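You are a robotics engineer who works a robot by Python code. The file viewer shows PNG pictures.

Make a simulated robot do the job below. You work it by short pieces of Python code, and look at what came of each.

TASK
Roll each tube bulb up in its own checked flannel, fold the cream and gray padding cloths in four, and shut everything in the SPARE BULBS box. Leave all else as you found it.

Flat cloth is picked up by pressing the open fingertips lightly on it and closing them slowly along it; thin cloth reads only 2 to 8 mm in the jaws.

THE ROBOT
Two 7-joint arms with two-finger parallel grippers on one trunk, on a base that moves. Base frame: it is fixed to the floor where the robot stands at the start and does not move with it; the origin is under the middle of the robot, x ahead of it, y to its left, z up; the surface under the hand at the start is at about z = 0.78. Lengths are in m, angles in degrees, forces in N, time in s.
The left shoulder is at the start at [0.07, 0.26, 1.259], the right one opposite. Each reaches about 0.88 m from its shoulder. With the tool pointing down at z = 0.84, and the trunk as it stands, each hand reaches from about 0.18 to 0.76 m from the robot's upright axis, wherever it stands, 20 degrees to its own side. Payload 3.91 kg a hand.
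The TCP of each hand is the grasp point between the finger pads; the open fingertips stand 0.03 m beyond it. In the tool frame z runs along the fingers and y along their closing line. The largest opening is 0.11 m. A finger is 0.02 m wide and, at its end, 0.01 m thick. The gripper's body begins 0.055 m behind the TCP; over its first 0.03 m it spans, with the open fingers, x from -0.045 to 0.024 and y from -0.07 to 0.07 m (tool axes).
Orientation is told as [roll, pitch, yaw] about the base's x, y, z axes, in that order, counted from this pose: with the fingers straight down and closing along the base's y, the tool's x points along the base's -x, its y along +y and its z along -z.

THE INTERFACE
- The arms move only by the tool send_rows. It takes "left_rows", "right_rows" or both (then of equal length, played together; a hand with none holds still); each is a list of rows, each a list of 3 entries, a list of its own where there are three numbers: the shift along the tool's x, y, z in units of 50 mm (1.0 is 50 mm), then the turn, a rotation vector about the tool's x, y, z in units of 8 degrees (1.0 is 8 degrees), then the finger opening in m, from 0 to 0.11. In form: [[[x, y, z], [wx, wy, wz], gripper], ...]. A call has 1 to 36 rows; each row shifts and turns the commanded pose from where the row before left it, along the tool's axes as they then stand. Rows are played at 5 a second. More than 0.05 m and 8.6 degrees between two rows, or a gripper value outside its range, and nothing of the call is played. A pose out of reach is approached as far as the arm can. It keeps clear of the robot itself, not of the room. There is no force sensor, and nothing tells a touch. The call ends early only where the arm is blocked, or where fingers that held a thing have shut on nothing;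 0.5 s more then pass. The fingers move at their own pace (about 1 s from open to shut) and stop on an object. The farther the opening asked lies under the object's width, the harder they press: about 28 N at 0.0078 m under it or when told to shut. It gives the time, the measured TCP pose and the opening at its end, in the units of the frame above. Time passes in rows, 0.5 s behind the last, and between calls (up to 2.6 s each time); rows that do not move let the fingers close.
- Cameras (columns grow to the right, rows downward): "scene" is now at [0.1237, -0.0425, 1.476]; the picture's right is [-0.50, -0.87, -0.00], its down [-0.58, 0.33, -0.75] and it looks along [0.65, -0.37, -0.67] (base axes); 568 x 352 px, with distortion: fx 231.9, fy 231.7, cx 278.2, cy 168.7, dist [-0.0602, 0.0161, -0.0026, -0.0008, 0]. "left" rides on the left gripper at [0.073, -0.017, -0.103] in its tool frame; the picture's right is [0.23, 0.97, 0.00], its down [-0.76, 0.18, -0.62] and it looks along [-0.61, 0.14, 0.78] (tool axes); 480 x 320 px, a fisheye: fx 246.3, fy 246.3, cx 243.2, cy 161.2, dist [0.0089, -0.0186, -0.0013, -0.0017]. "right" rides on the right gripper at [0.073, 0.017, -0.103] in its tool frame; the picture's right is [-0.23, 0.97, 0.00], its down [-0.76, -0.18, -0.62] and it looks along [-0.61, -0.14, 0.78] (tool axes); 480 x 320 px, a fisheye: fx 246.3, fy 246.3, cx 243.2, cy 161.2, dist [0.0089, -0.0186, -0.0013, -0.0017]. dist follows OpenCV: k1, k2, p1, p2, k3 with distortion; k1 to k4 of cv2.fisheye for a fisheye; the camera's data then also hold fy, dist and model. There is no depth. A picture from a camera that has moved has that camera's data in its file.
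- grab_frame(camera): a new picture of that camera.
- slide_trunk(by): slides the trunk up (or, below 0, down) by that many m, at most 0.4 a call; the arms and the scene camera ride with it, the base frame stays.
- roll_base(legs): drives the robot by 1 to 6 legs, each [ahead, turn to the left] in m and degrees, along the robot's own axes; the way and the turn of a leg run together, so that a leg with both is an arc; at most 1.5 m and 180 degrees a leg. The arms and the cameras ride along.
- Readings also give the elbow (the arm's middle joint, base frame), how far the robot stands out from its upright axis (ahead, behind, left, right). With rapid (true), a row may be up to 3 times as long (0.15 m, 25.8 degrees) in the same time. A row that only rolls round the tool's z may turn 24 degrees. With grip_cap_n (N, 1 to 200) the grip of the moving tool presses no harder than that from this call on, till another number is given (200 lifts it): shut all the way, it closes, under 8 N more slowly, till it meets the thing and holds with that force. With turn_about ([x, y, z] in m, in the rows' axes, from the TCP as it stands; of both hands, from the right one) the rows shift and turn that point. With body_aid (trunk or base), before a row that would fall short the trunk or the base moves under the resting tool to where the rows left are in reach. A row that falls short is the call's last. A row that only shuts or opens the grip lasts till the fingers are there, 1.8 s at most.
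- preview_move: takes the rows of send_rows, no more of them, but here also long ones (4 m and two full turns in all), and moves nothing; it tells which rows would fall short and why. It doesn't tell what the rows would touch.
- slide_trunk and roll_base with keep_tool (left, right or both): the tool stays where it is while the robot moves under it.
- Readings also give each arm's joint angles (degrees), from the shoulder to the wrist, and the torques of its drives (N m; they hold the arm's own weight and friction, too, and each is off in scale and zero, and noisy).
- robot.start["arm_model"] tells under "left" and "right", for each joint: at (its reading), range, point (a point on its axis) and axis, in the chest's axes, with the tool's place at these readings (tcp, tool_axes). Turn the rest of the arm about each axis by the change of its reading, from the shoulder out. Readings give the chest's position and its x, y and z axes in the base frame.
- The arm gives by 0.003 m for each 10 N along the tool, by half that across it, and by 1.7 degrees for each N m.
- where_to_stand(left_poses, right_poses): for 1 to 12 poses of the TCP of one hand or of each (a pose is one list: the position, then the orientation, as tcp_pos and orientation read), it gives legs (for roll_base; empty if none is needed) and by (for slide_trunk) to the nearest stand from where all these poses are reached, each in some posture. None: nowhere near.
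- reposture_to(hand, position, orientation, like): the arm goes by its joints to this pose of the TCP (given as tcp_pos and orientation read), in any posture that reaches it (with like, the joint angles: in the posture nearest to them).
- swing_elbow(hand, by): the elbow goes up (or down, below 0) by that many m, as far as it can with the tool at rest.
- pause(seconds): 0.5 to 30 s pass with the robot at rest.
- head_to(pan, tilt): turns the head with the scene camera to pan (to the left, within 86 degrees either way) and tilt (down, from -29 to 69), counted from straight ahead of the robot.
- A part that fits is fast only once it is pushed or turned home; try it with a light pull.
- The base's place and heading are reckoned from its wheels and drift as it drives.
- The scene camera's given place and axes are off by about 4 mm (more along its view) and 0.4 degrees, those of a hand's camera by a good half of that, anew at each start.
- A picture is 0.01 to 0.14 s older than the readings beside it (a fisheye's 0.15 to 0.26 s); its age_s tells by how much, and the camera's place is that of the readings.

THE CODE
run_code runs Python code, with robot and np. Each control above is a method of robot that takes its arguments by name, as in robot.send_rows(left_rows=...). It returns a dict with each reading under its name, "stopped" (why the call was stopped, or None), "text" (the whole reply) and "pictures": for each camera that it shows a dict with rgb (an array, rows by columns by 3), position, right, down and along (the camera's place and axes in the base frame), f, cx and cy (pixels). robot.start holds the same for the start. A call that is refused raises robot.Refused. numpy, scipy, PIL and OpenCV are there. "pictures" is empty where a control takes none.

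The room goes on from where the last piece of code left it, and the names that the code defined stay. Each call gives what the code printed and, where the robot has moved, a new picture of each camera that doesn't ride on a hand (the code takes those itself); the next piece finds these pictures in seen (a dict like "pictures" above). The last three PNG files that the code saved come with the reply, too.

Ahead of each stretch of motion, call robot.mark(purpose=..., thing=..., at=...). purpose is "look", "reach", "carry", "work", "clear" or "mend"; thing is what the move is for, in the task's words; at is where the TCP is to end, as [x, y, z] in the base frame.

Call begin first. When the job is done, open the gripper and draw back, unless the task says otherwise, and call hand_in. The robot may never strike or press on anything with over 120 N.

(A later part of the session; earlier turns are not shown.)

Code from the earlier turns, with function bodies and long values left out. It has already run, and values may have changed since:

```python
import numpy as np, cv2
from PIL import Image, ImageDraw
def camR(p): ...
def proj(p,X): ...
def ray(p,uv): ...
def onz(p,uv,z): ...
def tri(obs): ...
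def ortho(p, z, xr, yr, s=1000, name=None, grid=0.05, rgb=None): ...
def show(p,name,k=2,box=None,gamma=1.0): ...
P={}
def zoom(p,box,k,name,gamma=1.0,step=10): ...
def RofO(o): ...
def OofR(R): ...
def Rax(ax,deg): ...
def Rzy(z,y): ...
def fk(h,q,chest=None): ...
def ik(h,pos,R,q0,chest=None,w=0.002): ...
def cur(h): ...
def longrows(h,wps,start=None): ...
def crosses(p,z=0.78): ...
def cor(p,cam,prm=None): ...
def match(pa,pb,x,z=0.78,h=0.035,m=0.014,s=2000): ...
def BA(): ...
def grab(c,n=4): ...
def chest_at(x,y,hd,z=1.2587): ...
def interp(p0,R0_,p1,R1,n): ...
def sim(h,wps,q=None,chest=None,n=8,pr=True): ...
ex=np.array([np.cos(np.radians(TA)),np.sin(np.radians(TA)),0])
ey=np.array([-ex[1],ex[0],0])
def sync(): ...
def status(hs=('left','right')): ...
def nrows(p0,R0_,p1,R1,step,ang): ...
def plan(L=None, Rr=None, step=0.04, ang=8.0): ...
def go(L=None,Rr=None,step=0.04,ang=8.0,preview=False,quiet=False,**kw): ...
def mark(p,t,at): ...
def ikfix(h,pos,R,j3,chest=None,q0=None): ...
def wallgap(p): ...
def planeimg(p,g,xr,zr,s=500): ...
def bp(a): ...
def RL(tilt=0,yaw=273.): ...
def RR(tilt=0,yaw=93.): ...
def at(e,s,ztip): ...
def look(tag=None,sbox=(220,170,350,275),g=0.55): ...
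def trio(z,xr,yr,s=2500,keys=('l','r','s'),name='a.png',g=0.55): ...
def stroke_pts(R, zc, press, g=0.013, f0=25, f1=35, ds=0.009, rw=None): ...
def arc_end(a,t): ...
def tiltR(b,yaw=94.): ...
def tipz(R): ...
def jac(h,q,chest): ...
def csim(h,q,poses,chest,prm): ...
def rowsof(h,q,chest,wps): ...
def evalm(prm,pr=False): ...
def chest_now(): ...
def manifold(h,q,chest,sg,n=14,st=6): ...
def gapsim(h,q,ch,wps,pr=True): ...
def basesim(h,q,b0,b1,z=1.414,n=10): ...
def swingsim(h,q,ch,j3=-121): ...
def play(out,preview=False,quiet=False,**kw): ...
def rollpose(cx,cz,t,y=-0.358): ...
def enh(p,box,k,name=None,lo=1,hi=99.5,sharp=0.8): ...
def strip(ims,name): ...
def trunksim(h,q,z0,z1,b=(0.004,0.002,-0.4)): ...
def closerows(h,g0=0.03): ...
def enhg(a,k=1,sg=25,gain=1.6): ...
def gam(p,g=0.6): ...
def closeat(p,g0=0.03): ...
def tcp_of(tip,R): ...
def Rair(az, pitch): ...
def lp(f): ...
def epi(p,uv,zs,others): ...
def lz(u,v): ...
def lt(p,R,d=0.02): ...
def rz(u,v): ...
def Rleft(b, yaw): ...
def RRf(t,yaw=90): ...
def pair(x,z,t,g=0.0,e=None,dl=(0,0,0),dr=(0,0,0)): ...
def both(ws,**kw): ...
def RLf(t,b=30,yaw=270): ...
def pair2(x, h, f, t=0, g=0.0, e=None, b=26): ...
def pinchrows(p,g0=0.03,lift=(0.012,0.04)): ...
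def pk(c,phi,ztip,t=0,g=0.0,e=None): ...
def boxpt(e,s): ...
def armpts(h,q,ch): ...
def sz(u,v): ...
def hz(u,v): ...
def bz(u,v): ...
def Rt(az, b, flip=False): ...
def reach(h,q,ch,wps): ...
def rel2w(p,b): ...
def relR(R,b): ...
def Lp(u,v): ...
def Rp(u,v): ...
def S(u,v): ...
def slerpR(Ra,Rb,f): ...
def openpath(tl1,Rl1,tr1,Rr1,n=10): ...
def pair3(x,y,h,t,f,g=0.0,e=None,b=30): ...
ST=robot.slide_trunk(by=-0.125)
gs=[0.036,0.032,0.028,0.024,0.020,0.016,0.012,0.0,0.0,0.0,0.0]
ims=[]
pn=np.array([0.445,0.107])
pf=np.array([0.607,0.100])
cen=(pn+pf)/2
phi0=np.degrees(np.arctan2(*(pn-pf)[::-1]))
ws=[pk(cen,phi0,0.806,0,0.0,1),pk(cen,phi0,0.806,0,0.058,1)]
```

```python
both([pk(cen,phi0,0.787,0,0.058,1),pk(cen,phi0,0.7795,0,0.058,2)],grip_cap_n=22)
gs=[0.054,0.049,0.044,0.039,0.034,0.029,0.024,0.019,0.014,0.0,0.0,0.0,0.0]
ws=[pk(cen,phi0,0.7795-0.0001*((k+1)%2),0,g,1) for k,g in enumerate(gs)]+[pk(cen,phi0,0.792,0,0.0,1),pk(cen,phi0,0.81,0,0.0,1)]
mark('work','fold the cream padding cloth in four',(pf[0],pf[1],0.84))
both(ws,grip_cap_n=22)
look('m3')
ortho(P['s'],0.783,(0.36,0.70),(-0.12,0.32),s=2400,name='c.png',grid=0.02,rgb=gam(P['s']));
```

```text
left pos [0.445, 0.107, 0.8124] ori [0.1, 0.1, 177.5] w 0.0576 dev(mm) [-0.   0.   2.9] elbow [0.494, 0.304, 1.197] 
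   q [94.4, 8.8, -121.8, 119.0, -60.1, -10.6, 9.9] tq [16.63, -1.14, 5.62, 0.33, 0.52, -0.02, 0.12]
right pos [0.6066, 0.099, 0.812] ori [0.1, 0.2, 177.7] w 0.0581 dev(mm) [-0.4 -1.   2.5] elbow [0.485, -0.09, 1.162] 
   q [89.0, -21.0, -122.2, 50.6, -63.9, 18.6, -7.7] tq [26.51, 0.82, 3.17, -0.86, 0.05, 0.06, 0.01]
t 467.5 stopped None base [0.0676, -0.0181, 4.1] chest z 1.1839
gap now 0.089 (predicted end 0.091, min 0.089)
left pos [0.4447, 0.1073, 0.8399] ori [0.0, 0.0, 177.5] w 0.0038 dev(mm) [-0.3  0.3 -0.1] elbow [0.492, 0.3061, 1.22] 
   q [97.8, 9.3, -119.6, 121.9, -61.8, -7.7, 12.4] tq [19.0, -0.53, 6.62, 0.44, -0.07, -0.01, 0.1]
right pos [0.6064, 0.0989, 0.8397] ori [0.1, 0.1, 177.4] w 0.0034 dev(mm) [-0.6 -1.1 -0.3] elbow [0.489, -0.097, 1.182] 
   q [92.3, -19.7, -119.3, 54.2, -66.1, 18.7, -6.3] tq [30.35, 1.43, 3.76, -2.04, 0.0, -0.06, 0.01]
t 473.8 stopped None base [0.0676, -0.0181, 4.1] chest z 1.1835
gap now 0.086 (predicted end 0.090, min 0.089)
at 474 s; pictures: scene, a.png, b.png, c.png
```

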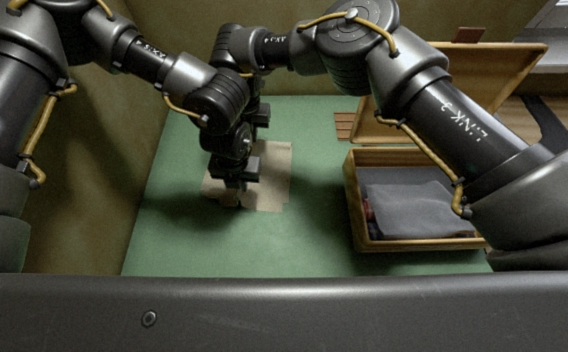

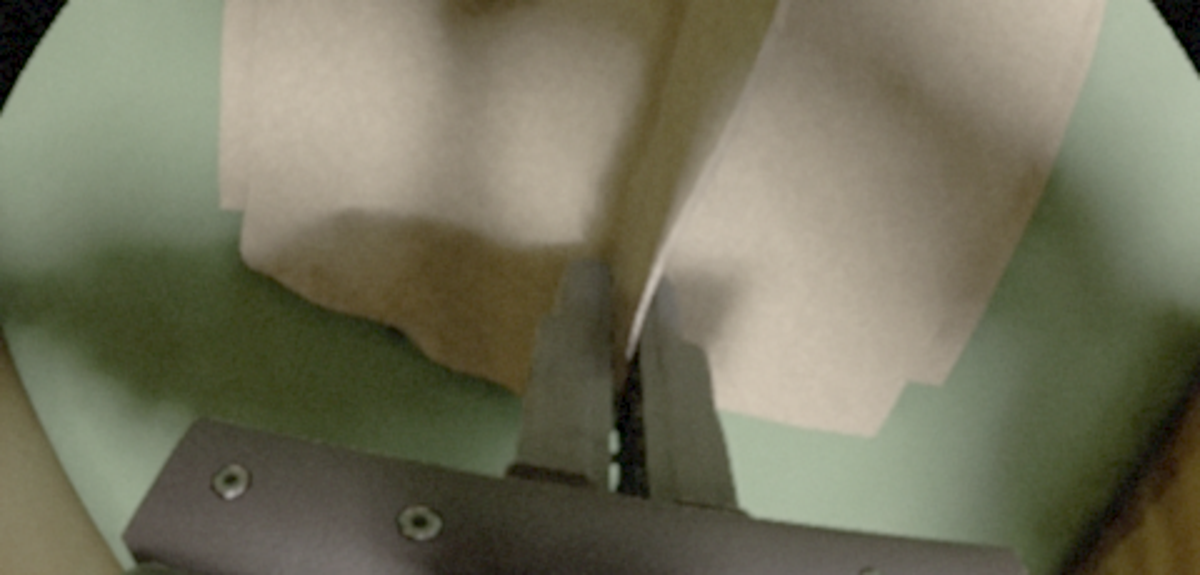

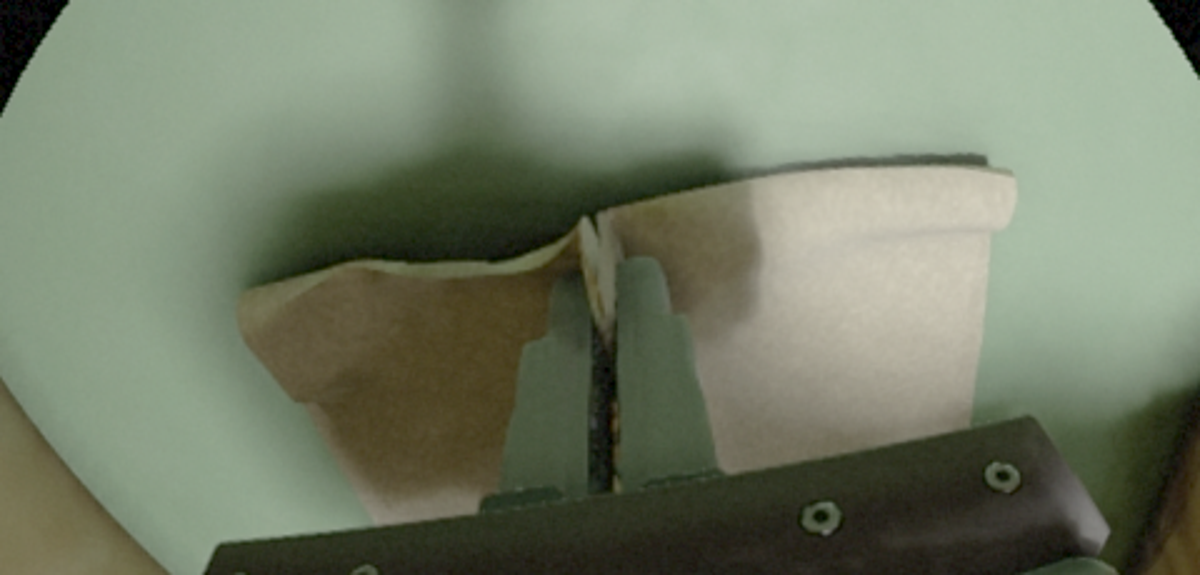

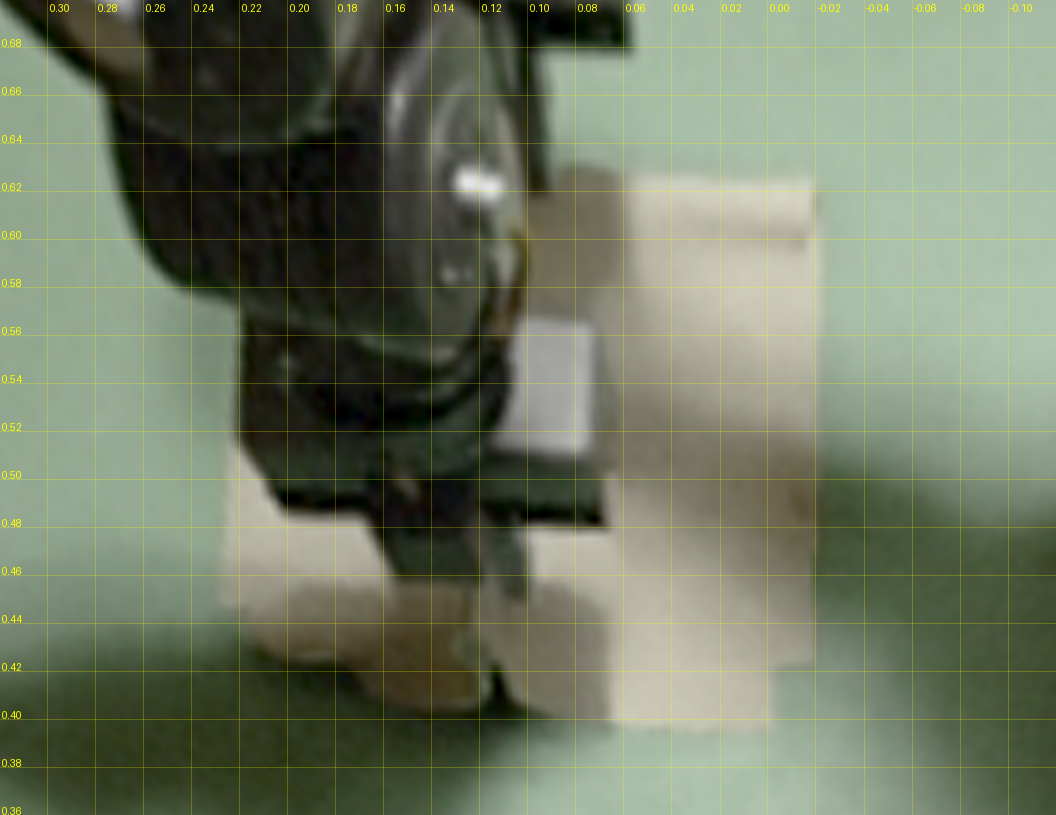

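```python
mark('work','fold the cream padding cloth in four',(pf[0],pf[1],0.97))
ST=robot.slide_trunk(by=0.13); print(ST['stopped']); sync()
print(ST['left_width'],ST['right_width'],cur('left')[0],ST['chest position'])
q=np.array(ST['left_joint angles']); ch=chest_now(); qr=np.array(ST['right_joint angles'])
up=[pk((0.505,0.085),165,0.99),pk((0.475,0.05),147,1.035),pk((0.45,0.02),129,1.055)]
ql=gapsim('left',q,ch,[w[0][:2] for w in up]); qr2=reach('right',qr,ch,[w[1][:2] for w in up])
both(up,preview=True)
look('m4')
enh(P['s'],(150,80,350,230),6,'c.png');
```

```text
None
0.0038 0.0034 [0.445 0.107 0.968] [0.0663, -0.0167, 1.3132]
  -> [ 117.    5. -113.  135.  -58.    6.  -18.] elbow [0.462 0.275 1.473] gap min 0.088 end 0.115
  [ 111.    7. -110.  114.  -66.   12.   71.] err 0.000 elbow [ 0.512 -0.265  1.436] wrist [ 0.501 -0.043  1.275]
8 rows: every row is in reach
at 478 s; pictures: scene, a.png, b.png, c.png
```

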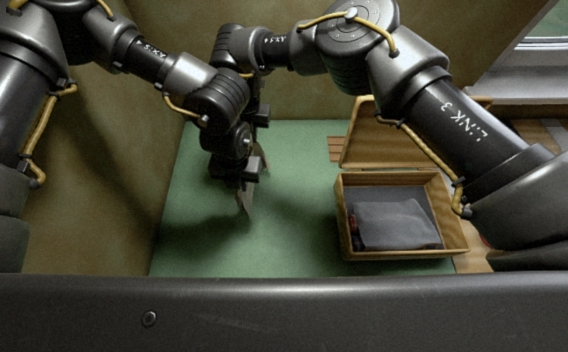

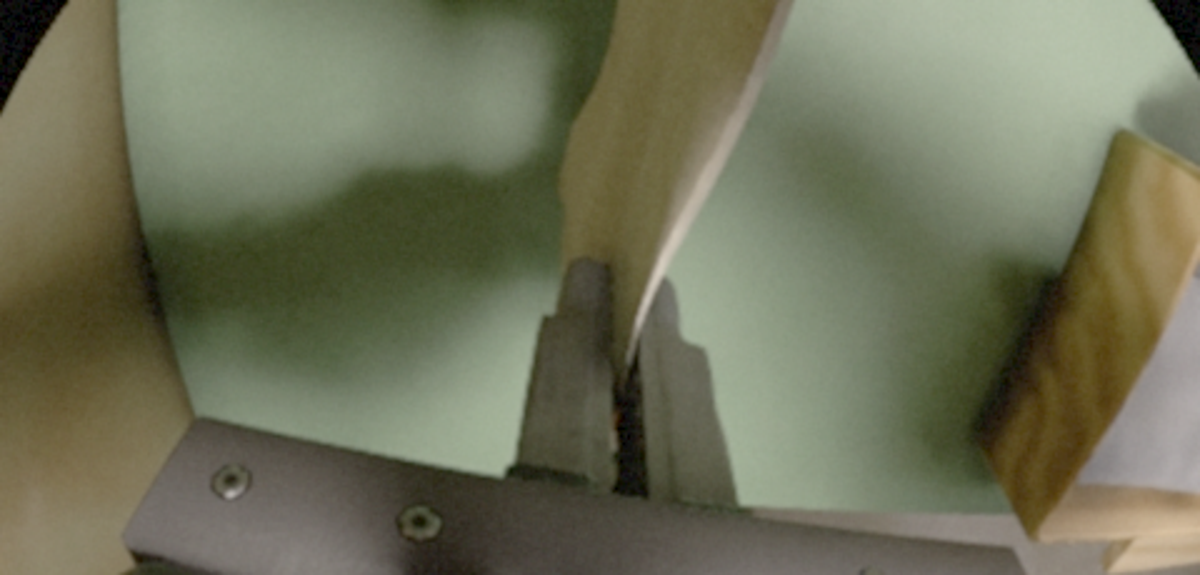

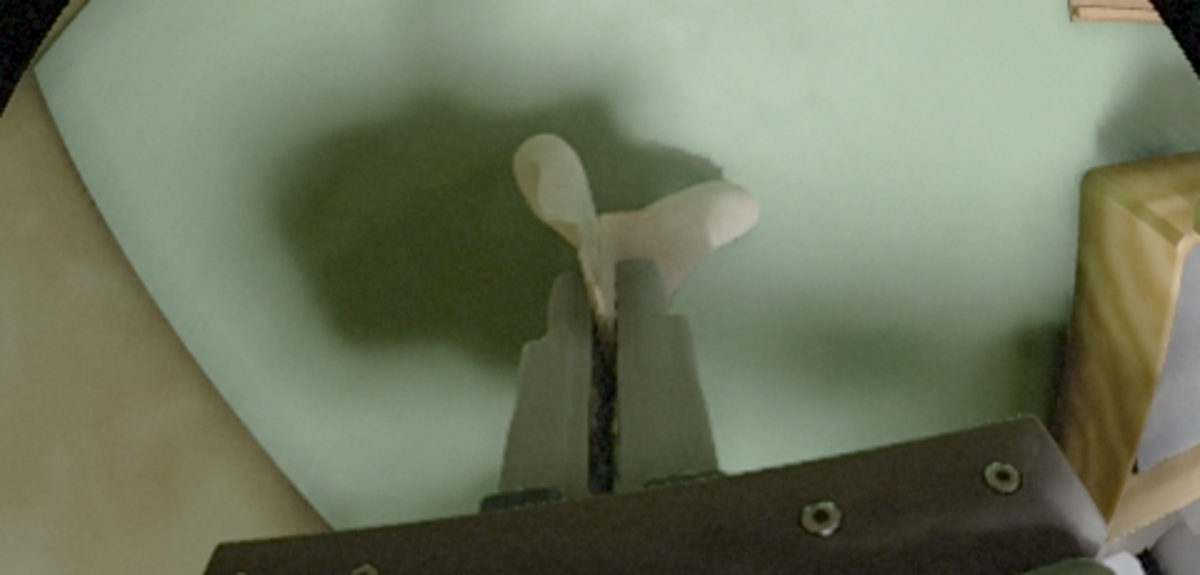

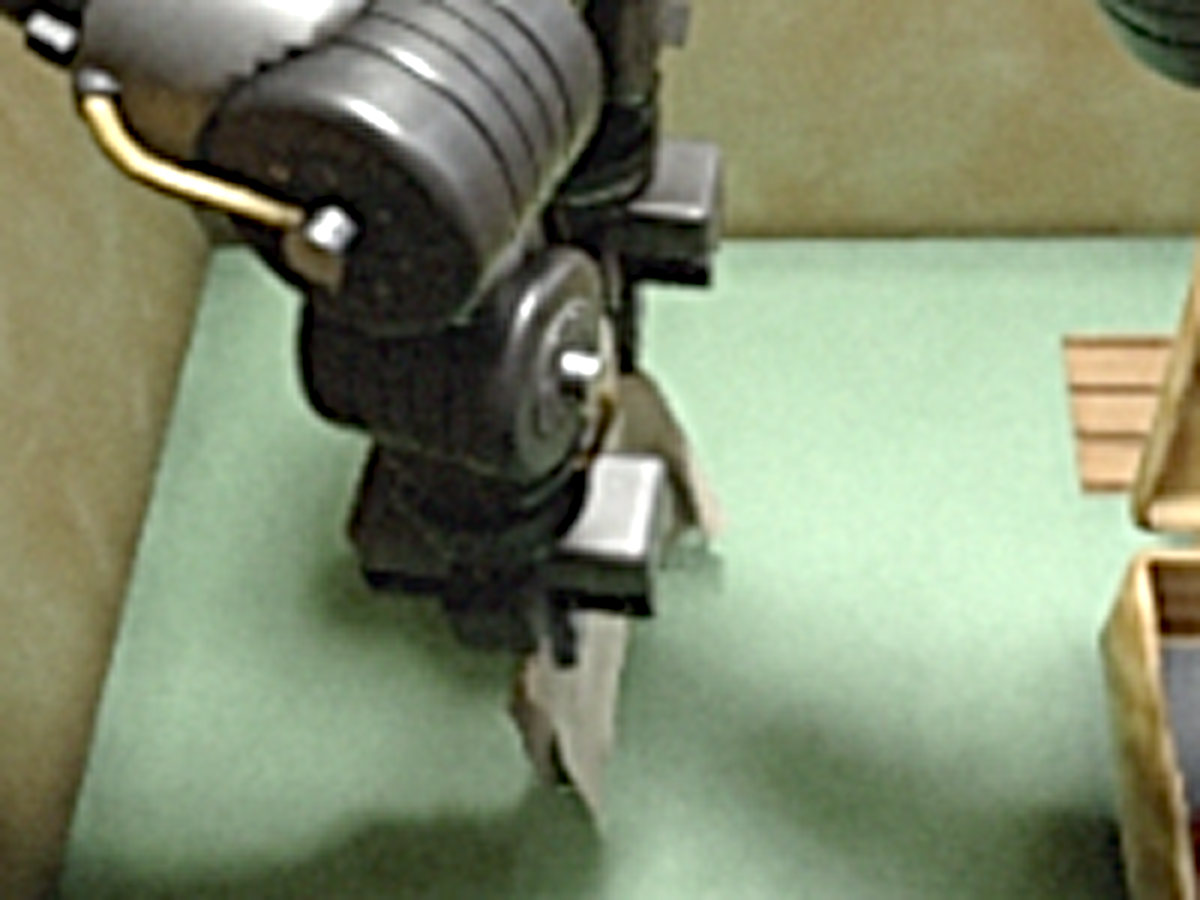

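```python
mark('carry','cream padding cloth folded in four',(0.37,-0.42,0.91))
both(up,grip_cap_n=22)
look('m5')
enh(P['s'],(180,80,380,230),6,'c.png');
```

```text
left pos [0.3984, 0.0821, 1.0867] ori [0.1, 0.4, 128.9] w 0.0038 dev(mm) [-0.6 -0.9  1.7] elbow [0.469, 0.284, 1.454] 
   q [113.2, 6.6, -107.7, 135.7, -63.3, 5.7, -18.0] tq [16.96, 1.06, 6.06, -0.32, -0.21, 0.31, -0.02]
right pos [0.5008, -0.044, 1.0864] ori [-0.1, 0.2, 129.3] w 0.0034 dev(mm) [-0.2 -1.   1.4] elbow [0.514, -0.269, 1.429] 
   q [109.2, 7.5, -107.5, 114.2, -68.8, 11.2, 70.4] tq [27.05, 2.39, 5.14, -1.8, -0.75, 0.02, 0.02]
t 480.4 stopped None base [0.0676, -0.0181, 4.1] chest z 1.3132
gap now 0.107 (predicted end 0.115, min 0.088)
at 483 s; pictures: scene, a.png, b.png, c.png
```

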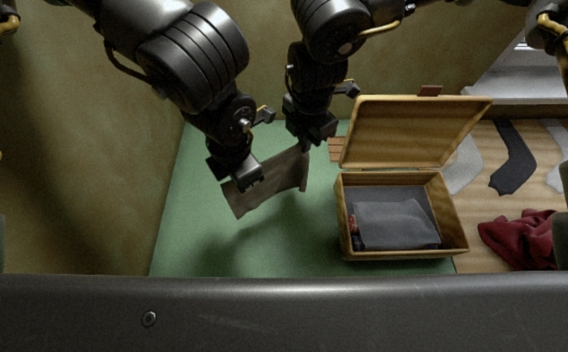

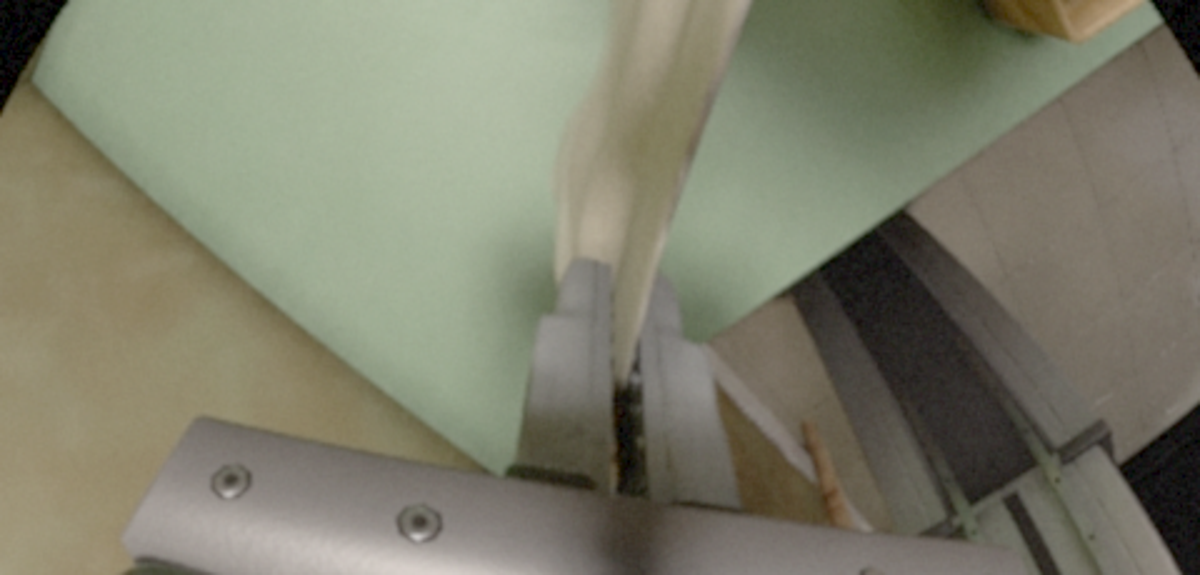

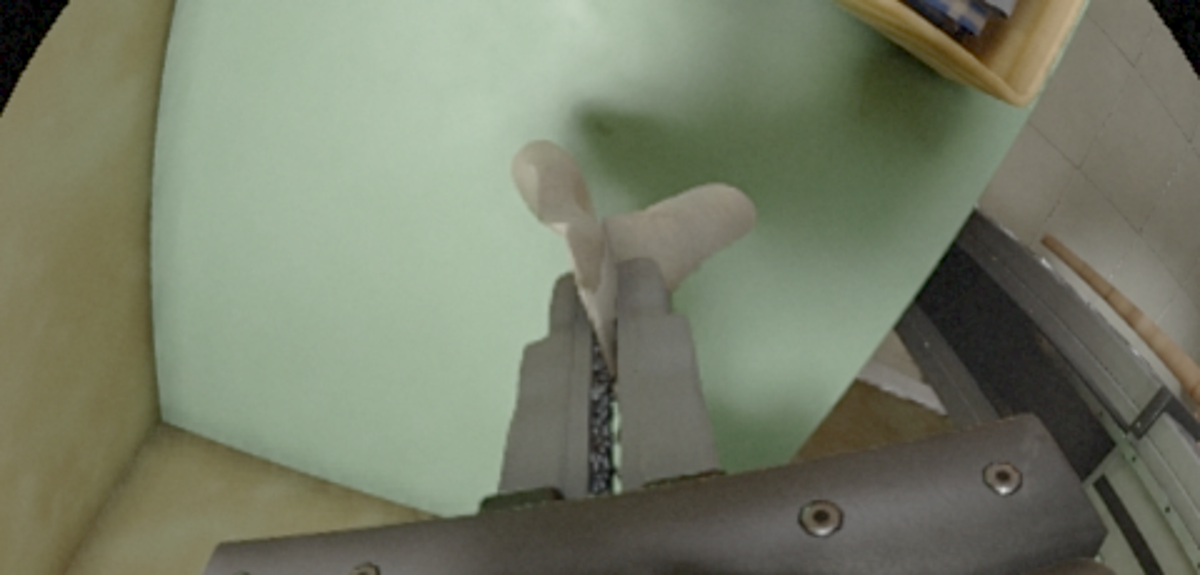

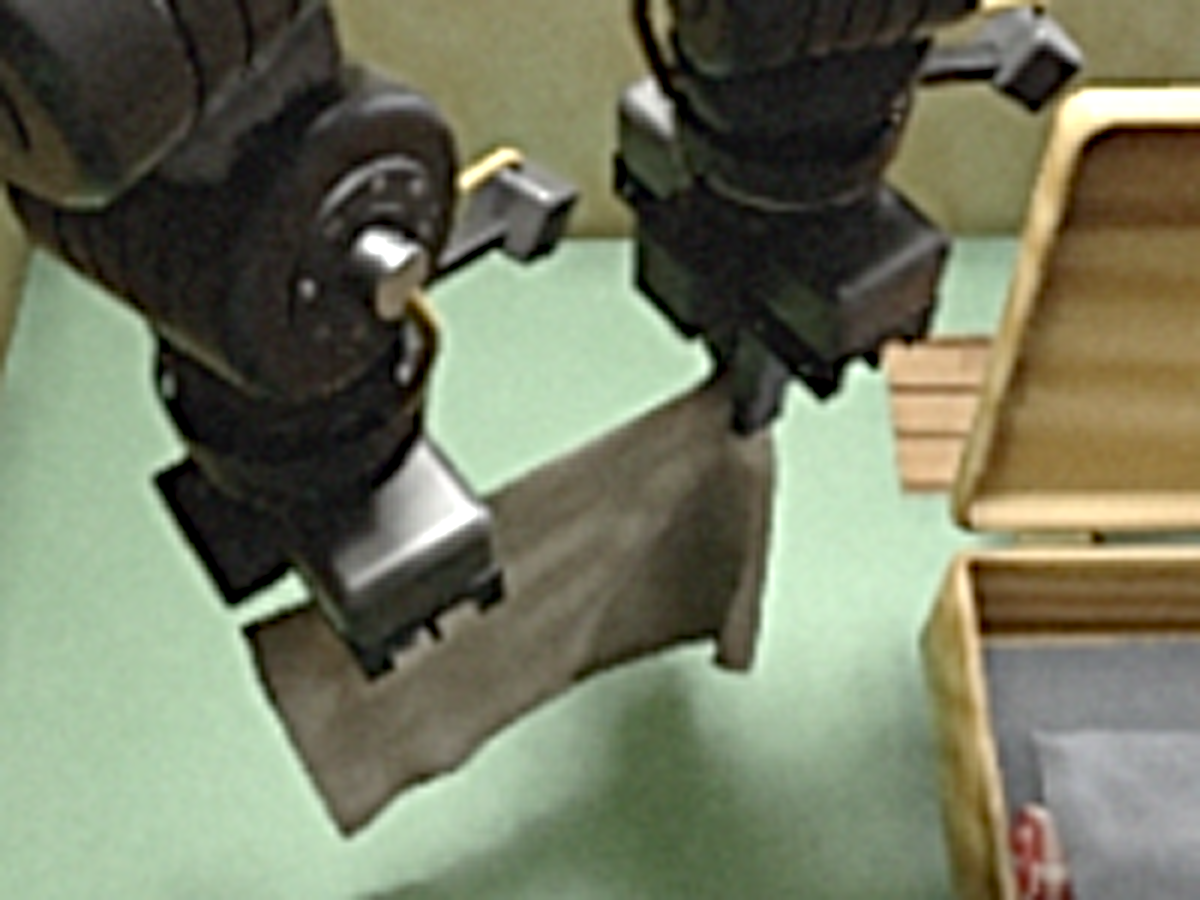

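```python
ST=robot.roll_base(legs=[[-0.07,-39]]); print(ST['stopped'],ST['robot x, y, heading']); sync()
status()
look('m6')
ortho(P['s'],0.878,(0.25,0.65),(-0.56,-0.10),s=2200,name='c.png',grid=0.02,rgb=gam(P['s']));
ortho(P['sg23'],0.878,(0.25,0.65),(-0.56,-0.10),s=2200,name='a.png',grid=0.02,rgb=gam(P['sg23']));
```

```text
None [0.0007, 0.0016, -35.2]
left pos [0.3205, -0.133, 1.0873] ori [0.1, 0.3, 89.7] w 0.0038 dev(mm) [0. 0. 0.] elbow [0.504, -0.02, 1.454] 
   q [113.2, 6.7, -107.6, 135.6, -63.3, 5.8, -18.1] tq [17.07, 1.22, 5.81, -0.71, -0.27, 0.36, 0.03]
right pos [0.3198, -0.2955, 1.0866] ori [-0.1, 0.0, 89.8] w 0.0034 dev(mm) [0. 0. 0.] elbow [0.189, -0.478, 1.429] 
   q [109.1, 7.6, -107.5, 114.2, -68.8, 11.3, 70.6] tq [27.83, 2.47, 5.74, -1.06, -0.66, -0.09, 0.08]
t 485.9 stopped None base [0.0007, 0.0016, -35.2] chest z 1.3132
at 490 s; pictures: scene, b.png, c.png, a.png
```

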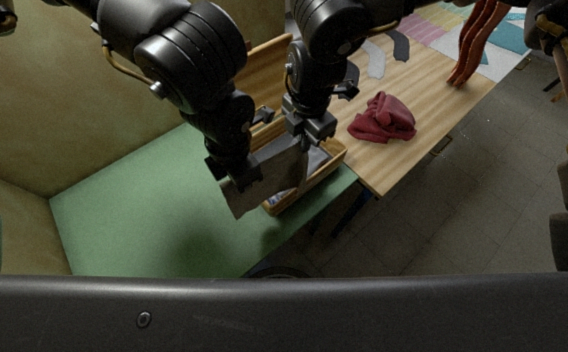

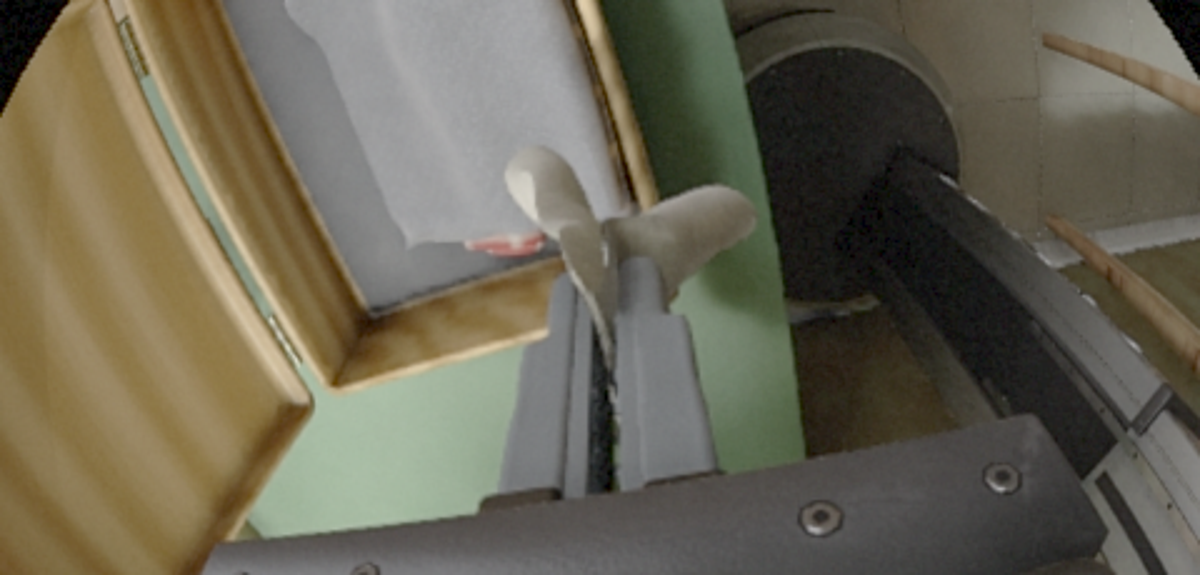

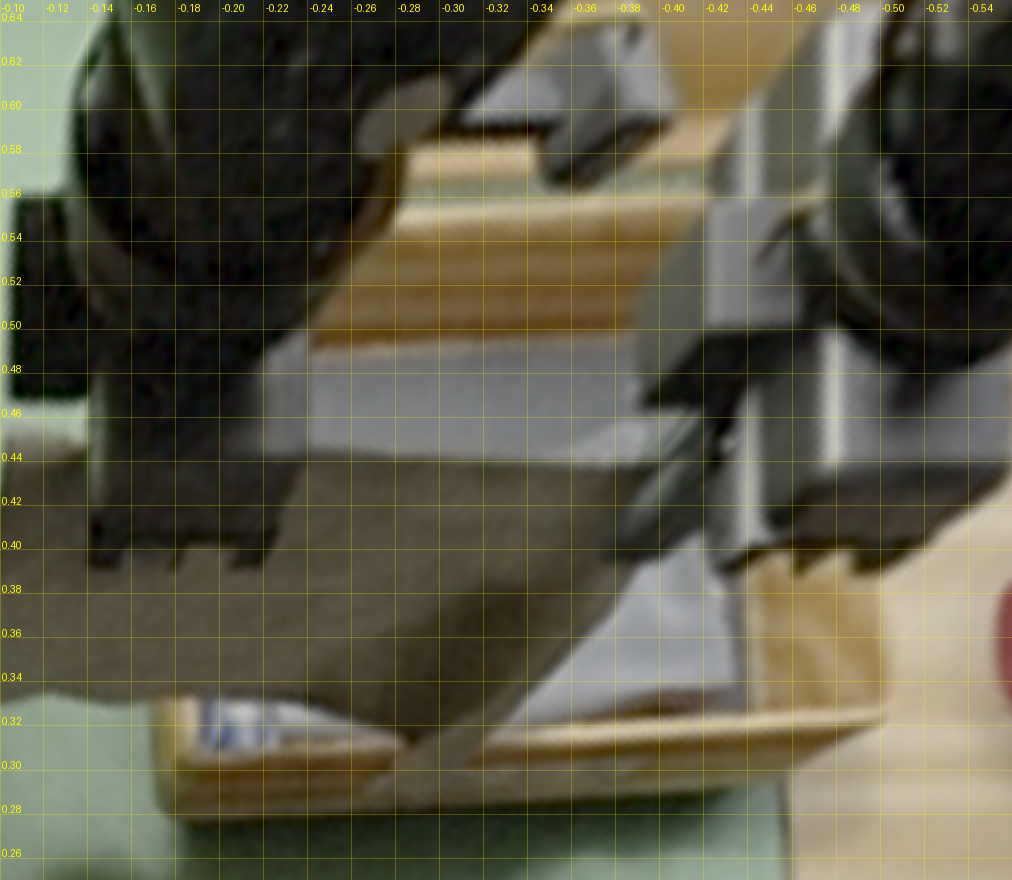

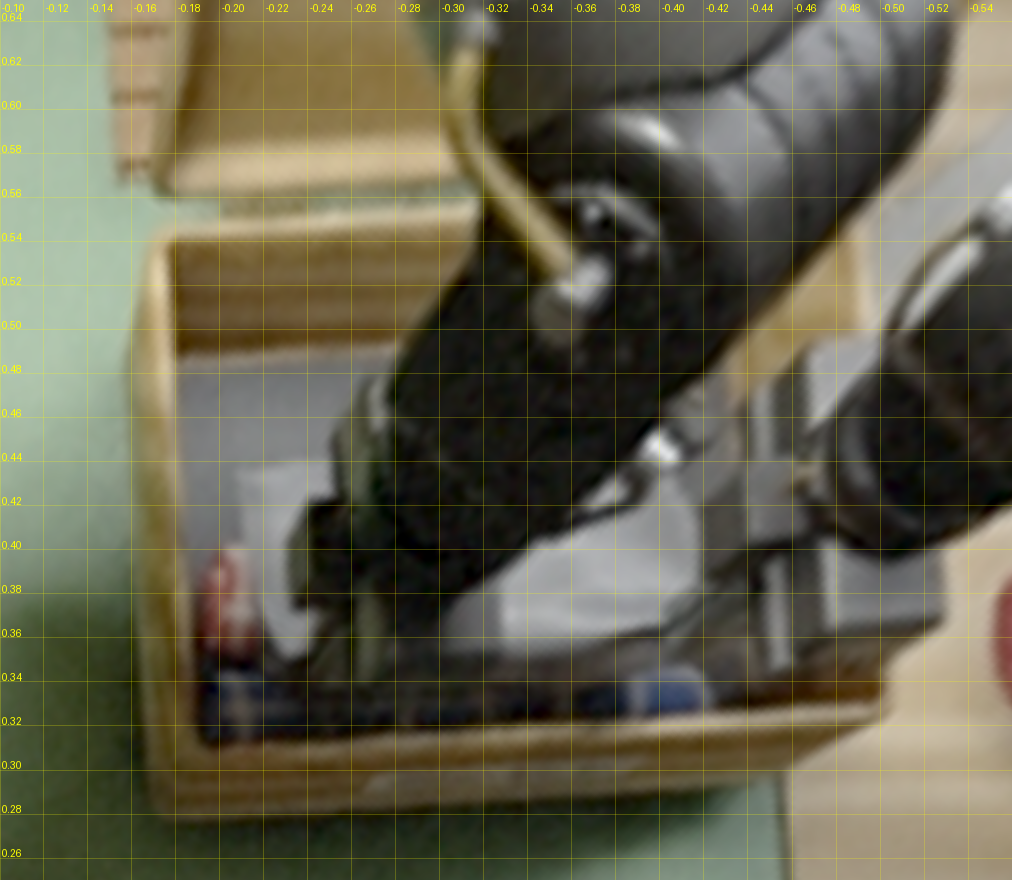

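```python
s,r,l=P['sm5'],P['rm5'],P['lm5']
def S(u,v): return (180+u/6-.5,80+v/6-.5)
X,e=tri([(s,S(735,668)),(r,(735/2.5,208/2.5))]); 
c5=np.array([0.45,0.02]); a=np.radians(129); d=np.array([np.cos(a),np.sin(a)]); n=np.array([np.sin(a),-np.cos(a)])
def loc(X): return np.array([(X[:2]-c5)@n,(X[:2]-c5)@d,X[2]-1.056]).round(3)
print('near loop bottom',loc(X),e)
for nm,uv in [('bottom left',S(345,835)),('top left',S(245,628)),('bottom mid',S(580,680)),('top mid',S(600,440))]:
    v=ray(s,uv)[0]; o=s['position']
    for off in (-0.015,0,0.015):
        t=((c5+off*n-o[:2])@n)/(v[:2]@n); print(nm,loc(o+t*v),end='  ')
    print()
v=ray(r,(540/2.5,165/2.5))[0]; o=r['position']; print('far loop',loc(o+v*(1.056-0.12-o[2])/v[2]))
# gray packet points
s2,r2=P['sx0'],P['rx0']; r3=P['rm6']
for nm,obs in [('rear left',[(s2,(130+892/4-.5,20+730/4-.5)),(r2,(812/2.5,42/2.5)),(r3,(408/2.5,248/2.5))]),('rear right',[(s2,(130+1135/4-.5,20+714/4-.5)),(r2,(1032/2.5,23/2.5))]),('front left',[(s2,(130+938/4-.5,20+920/4-.5)),(r2,(855/2.5,243/2.5))])]:
    X,e=tri(obs); print(nm,X.round(3),e,'e,s',round((X[:2]-[0.322,-0.34])@ex[:2],3),round((X[:2]-[0.322,-0.34])@ey[:2],3))
```

```text
near loop bottom [-0.051 -0.054 -0.111] [0.0012, 0.0012]
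bottom left [-0.015  0.122 -0.114]  bottom left [ 0.     0.121 -0.154]  bottom left [ 0.015  0.119 -0.195]  
top left [-0.015  0.12   0.076]  top left [0.    0.119 0.05 ]  top left [0.015 0.117 0.023]  
bottom mid [-0.015  0.004 -0.112]  bottom mid [ 0.    -0.006 -0.153]  bottom mid [ 0.015 -0.016 -0.193]  
top mid [-0.015 -0.007  0.064]  top mid [-0.    -0.018  0.036]  top mid [ 0.015 -0.028  0.009]  
far loop [ 0.025 -0.088 -0.12 ]
rear left [ 0.484 -0.23   0.79 ] [0.001, 0.0005, 0.0011] e,s 0.17 0.098
rear right [ 0.501 -0.425  0.811] [0.0014, 0.0014] e,s 0.172 -0.098
front left [ 0.326 -0.237  0.835] [0.0006, 0.0006] e,s 0.012 0.103
at 490 s; pictures: none, as the robot has not moved
```

```python
q=np.array(ST['left_joint angles']); ch=chest_now(); qr=np.array(ST['right_joint angles'])
lay=[(0.07,1.055,8),(0.13,1.015,18),(0.155,0.975,24),(0.182,0.938,28),(0.15,0.92,28),(0.11,0.90,28),(0.08,0.884,28),(0.068,0.873,28)]
ws=[pk(boxpt(e,-0.009),94.2,z,t) for e,z,t in lay]
ql=q; qr2=qr
for w in ws: ql=reach('left',ql,ch,[w[0][:2]]); qr2=reach('right',qr2,ch,[w[1][:2]])
for w in ws:
    p,R=w[1][:2]
    def es(X): return np.array([(X[:2]-[0.322,-0.34])@ex[:2],(X[:2]-[0.322,-0.34])@ey[:2],X[2]]).round(3)
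    print('body',es(p+R@[0,0.07,-0.055]),es(p+R@[0,-0.07,-0.055]),'cam',es(p+R@[0.073,0.017,-0.103]))
both(ws,preview=True)
```

```text
[ 115.   -6. -117.  103.  -62.   14.  -34.] err 0.000 elbow [ 0.448 -0.082  1.461] wrist [ 0.356 -0.265  1.273]
  [ 111.   15. -119.   95.  -58.   13.   41.] err 0.000 elbow [ 0.152 -0.516  1.431] wrist [ 0.368 -0.427  1.273]
  [ 112.   -9. -125.  100.  -64.    5.  -36.] err 0.000 elbow [ 0.446 -0.097  1.435] wrist [ 0.378 -0.264  1.224]
  [ 104.   14. -119.   89.  -50.    3.   38.] err 0.000 elbow [ 0.169 -0.516  1.388] wrist [ 0.39  -0.425  1.224]
  [ 106.  -11. -129.   96.  -67.   -2.  -36.] err 0.000 elbow [ 0.445 -0.113  1.396] wrist [ 0.382 -0.263  1.176]
  [  98.   14. -120.   86.  -43.   -4.   34.] err 0.000 elbow [ 0.173 -0.519  1.349] wrist [ 0.394 -0.425  1.176]
  [ 100.  -11. -131.   90.  -69.   -9.  -39.] err 0.000 elbow [ 0.451 -0.116  1.355] wrist [ 0.395 -0.262  1.132]
  [  92.   12. -120.   80.  -37.   -7.   30.] err 0.000 elbow [ 0.183 -0.512  1.311] wrist [ 0.407 -0.424  1.132]
  [  96.  -14. -130.   90.  -71.  -11.  -35.] err 0.000 elbow [ 0.438 -0.129  1.334] wrist [ 0.363 -0.265  1.114]
  [  91.   16. -121.   86.  -35.  -12.   29.] err 0.000 elbow [ 0.164 -0.53   1.301] wrist [ 0.375 -0.426  1.114]
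  [  93.  -18. -129.   90.  -74.  -12.  -31.] err 0.000 elbow [ 0.415 -0.146  1.312] wrist [ 0.323 -0.268  1.094]
  [  88.   21. -121.   93.  -34.  -18.   28.] err 0.000 elbow [ 0.139 -0.551  1.287] wrist [ 0.335 -0.429  1.094]
  [  90.  -21. -129.   89.  -76.  -13.  -28.] err 0.000 elbow [ 0.396 -0.157  1.294] wrist [ 0.293 -0.27   1.078]
  [  86.   24. -121.   98.  -33.  -21.   26.] err 0.000 elbow [ 0.118 -0.564  1.274] wrist [ 0.305 -0.432  1.078]
  [  88.  -22. -129.   87.  -76.  -14.  -27.] err 0.000 elbow [ 0.388 -0.161  1.281] wrist [ 0.282 -0.271  1.067]
  [  85.   26. -121.   99.  -32.  -23.   24.] err 0.000 elbow [ 0.109 -0.569  1.264] wrist [ 0.293 -0.432  1.067]
body [-0.011 -0.09   1.129] [ 0.127 -0.09   1.149] cam [ 0.035 -0.163  1.184]
body [ 0.037 -0.09   1.074] [ 0.17  -0.09   1.117] cam [ 0.073 -0.163  1.136]
body [ 0.056 -0.09   1.024] [ 0.184 -0.09   1.081] cam [ 0.085 -0.163  1.09 ]
body [ 0.08 -0.09  0.98] [ 0.204 -0.09   1.046] cam [ 0.105 -0.163  1.047]
body [ 0.048 -0.09   0.962] [ 0.172 -0.09   1.028] cam [ 0.073 -0.163  1.029]
body [ 0.008 -0.09   0.942] [ 0.132 -0.09   1.008] cam [ 0.033 -0.163  1.009]
body [-0.022 -0.09   0.926] [ 0.102 -0.09   0.992] cam [ 0.003 -0.163  0.993]
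body [-0.034 -0.09   0.915] [ 0.09  -0.09   0.981] cam [-0.009 -0.163  0.982]
15 rows: every row is in reach
at 490 s; pictures: scene
```

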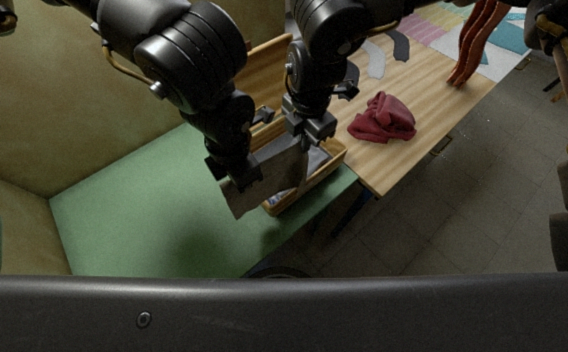

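```python
mark('carry','cream padding cloth folded in four',pk(boxpt(0.068,-0.009),94.2,0.873,24)[1][0])
both(ws[:4],step=0.035,grip_cap_n=22)
look('m7')
enh(P['s'],(230,100,370,220),8,'c.png');
```

```text
left pos [0.4846, -0.2555, 0.9649] ori [-27.8, 0.3, 94.1] w 0.0038 dev(mm) [0.4 0.3 0.4] elbow [0.458, -0.112, 1.35] 
   q [98.7, -9.6, -129.1, 90.3, -70.2, -10.0, -40.1] tq [21.13, 1.22, 4.63, -1.73, -1.1, -0.14, 0.07]
right pos [0.4962, -0.4174, 0.9646] ori [-27.6, 0.0, 94.2] w 0.0034 dev(mm) [0.1 0.1 0.1] elbow [0.18, -0.515, 1.3] 
   q [90.0, 12.7, -115.8, 79.2, -40.2, -8.3, 27.1] tq [34.48, 1.76, 6.32, -0.76, 0.55, -0.45, 0.05]
t 492.3 stopped None base [0.0008, 0.0016, -35.2] chest z 1.3133
gap now 0.502 (predicted end 0.506, min 0.423)
at 493 s; pictures: scene, a.png, b.png, c.png
```

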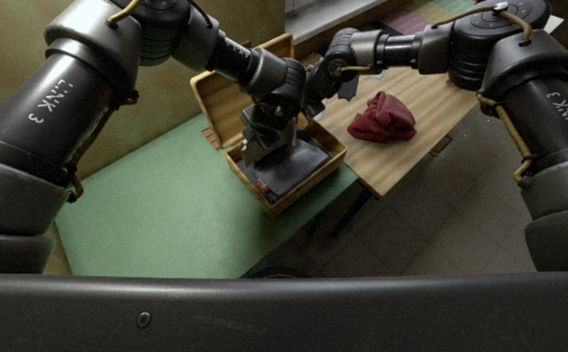

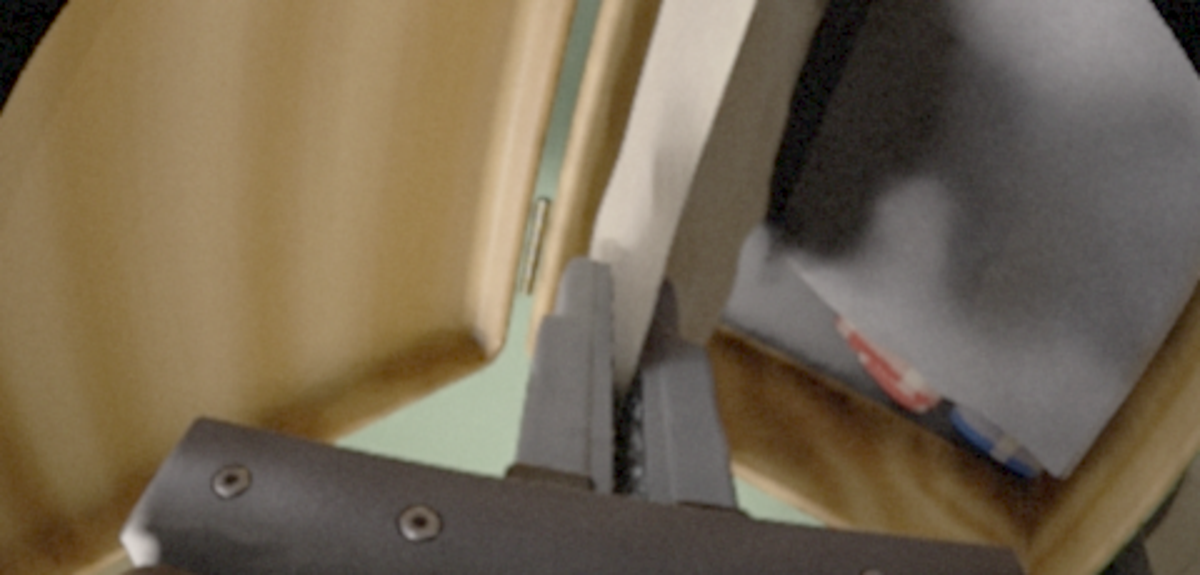

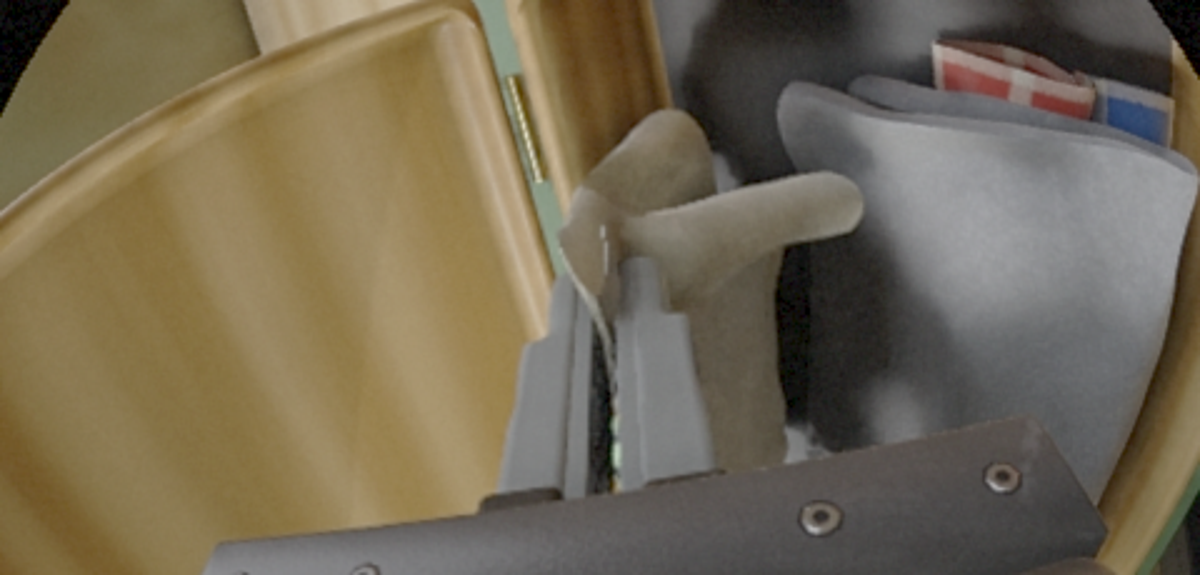

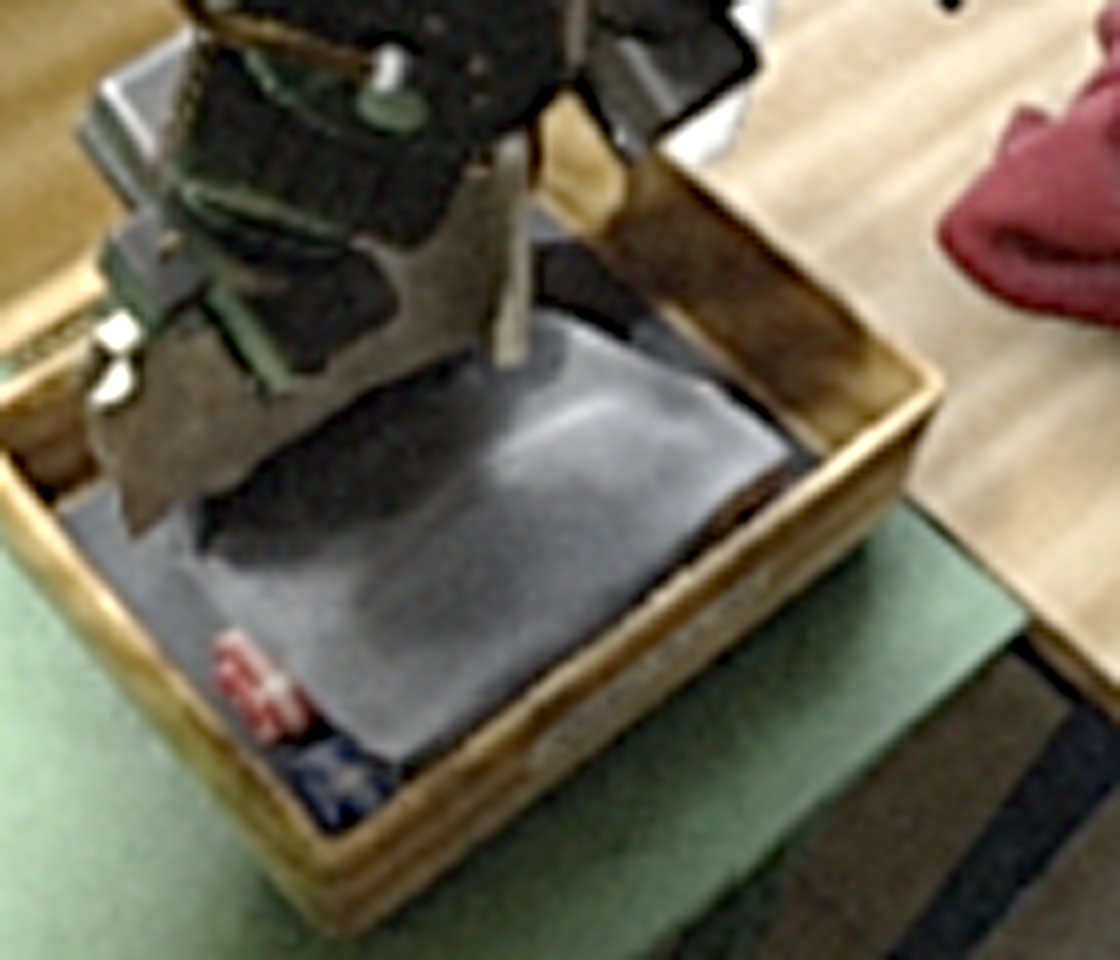

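```python
s,r,l=P['s'],P['r'],P['l']
def S(u,v): return (230+u/8-.5,100+v/8-.5)
def es(X): return np.array([(X[:2]-[0.322,-0.34])@ex[:2],(X[:2]-[0.322,-0.34])@ey[:2],X[2]]).round(3)
X,e=tri([(s,S(512,362)),(r,(845/2.5,205/2.5))]); print('near loop',es(X),e)
X,e=tri([(s,S(135,540)),(l,(715/2.5,335/2.5))]); print('left corner',es(X),e)
X,e=tri([(s,S(545,308)),(r,(790/2.5,90/2.5))]); print('gray loop',es(X),e)
X,e=tri([(s,S(790,450)),(r,(1195/2.5,175/2.5))]); print('gray front right',es(X),e)
v=ray(r,(675/2.5,115/2.5))[0]; o=r['position']
for z in (0.84,0.82): print('far loop',es(o+v*(z-o[2])/v[2]))
for uv in [(790,420),(778,300)]:
    v=ray(r,(uv[0]/2.5,uv[1]/2.5))[0]; print('edge',es(o+v*(0.825-o[2])/v[2]))
```

```text
near loop [ 0.141 -0.068  0.822] [0.0004, 0.0004]
left corner [0.169 0.121 0.842] [0.0047, 0.0047]
gray loop [ 0.163 -0.11   0.804] [0.0008, 0.0008]
gray front right [ 0.016 -0.108  0.857] [0.0007, 0.0007]
far loop [ 0.197 -0.111  0.84 ]
far loop [ 0.206 -0.106  0.82 ]
edge [0.169 0.046 0.825]
edge [ 0.171 -0.024  0.825]
at 493 s; pictures: none, as the robot has not moved
```

```python
lay=[(0.155,0.933,28),(0.125,0.921,28),(0.10,0.90,27),(0.08,0.882,25),(0.066,0.872,24)]
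ws=[pk(boxpt(e,-0.009),94.2,z,t,0.0,2) for e,z,t in lay]
both(ws,grip_cap_n=22)
look('m8')
enh(P['s'],(230,100,370,220),8,'c.png');
```

```text
left pos [0.3718, -0.2642, 0.8996] ori [-23.9, 0.1, 94.3] w 0.0038 dev(mm) [ 1.4 -0.   0.2] elbow [0.402, -0.153, 1.289] 
   q [89.1, -20.1, -128.4, 88.5, -72.5, -12.2, -29.1] tq [18.37, -0.69, 5.13, -0.54, -0.89, -0.16, 0.04]
right pos [0.3833, -0.4256, 0.9006] ori [-24.2, 0.2, 94.3] w 0.0034 dev(mm) [1.  0.3 1.2] elbow [0.124, -0.561, 1.274] 
   q [86.2, 23.4, -121.8, 97.1, -35.9, -19.8, 27.6] tq [28.22, 0.86, 5.71, 0.69, 0.54, -0.07, 0.04]
t 496.6 stopped None base [0.0007, 0.0016, -35.2] chest z 1.3137
gap now 0.539 (predicted end 0.538, min 0.508)
at 497 s; pictures: scene, a.png, b.png, c.png
```

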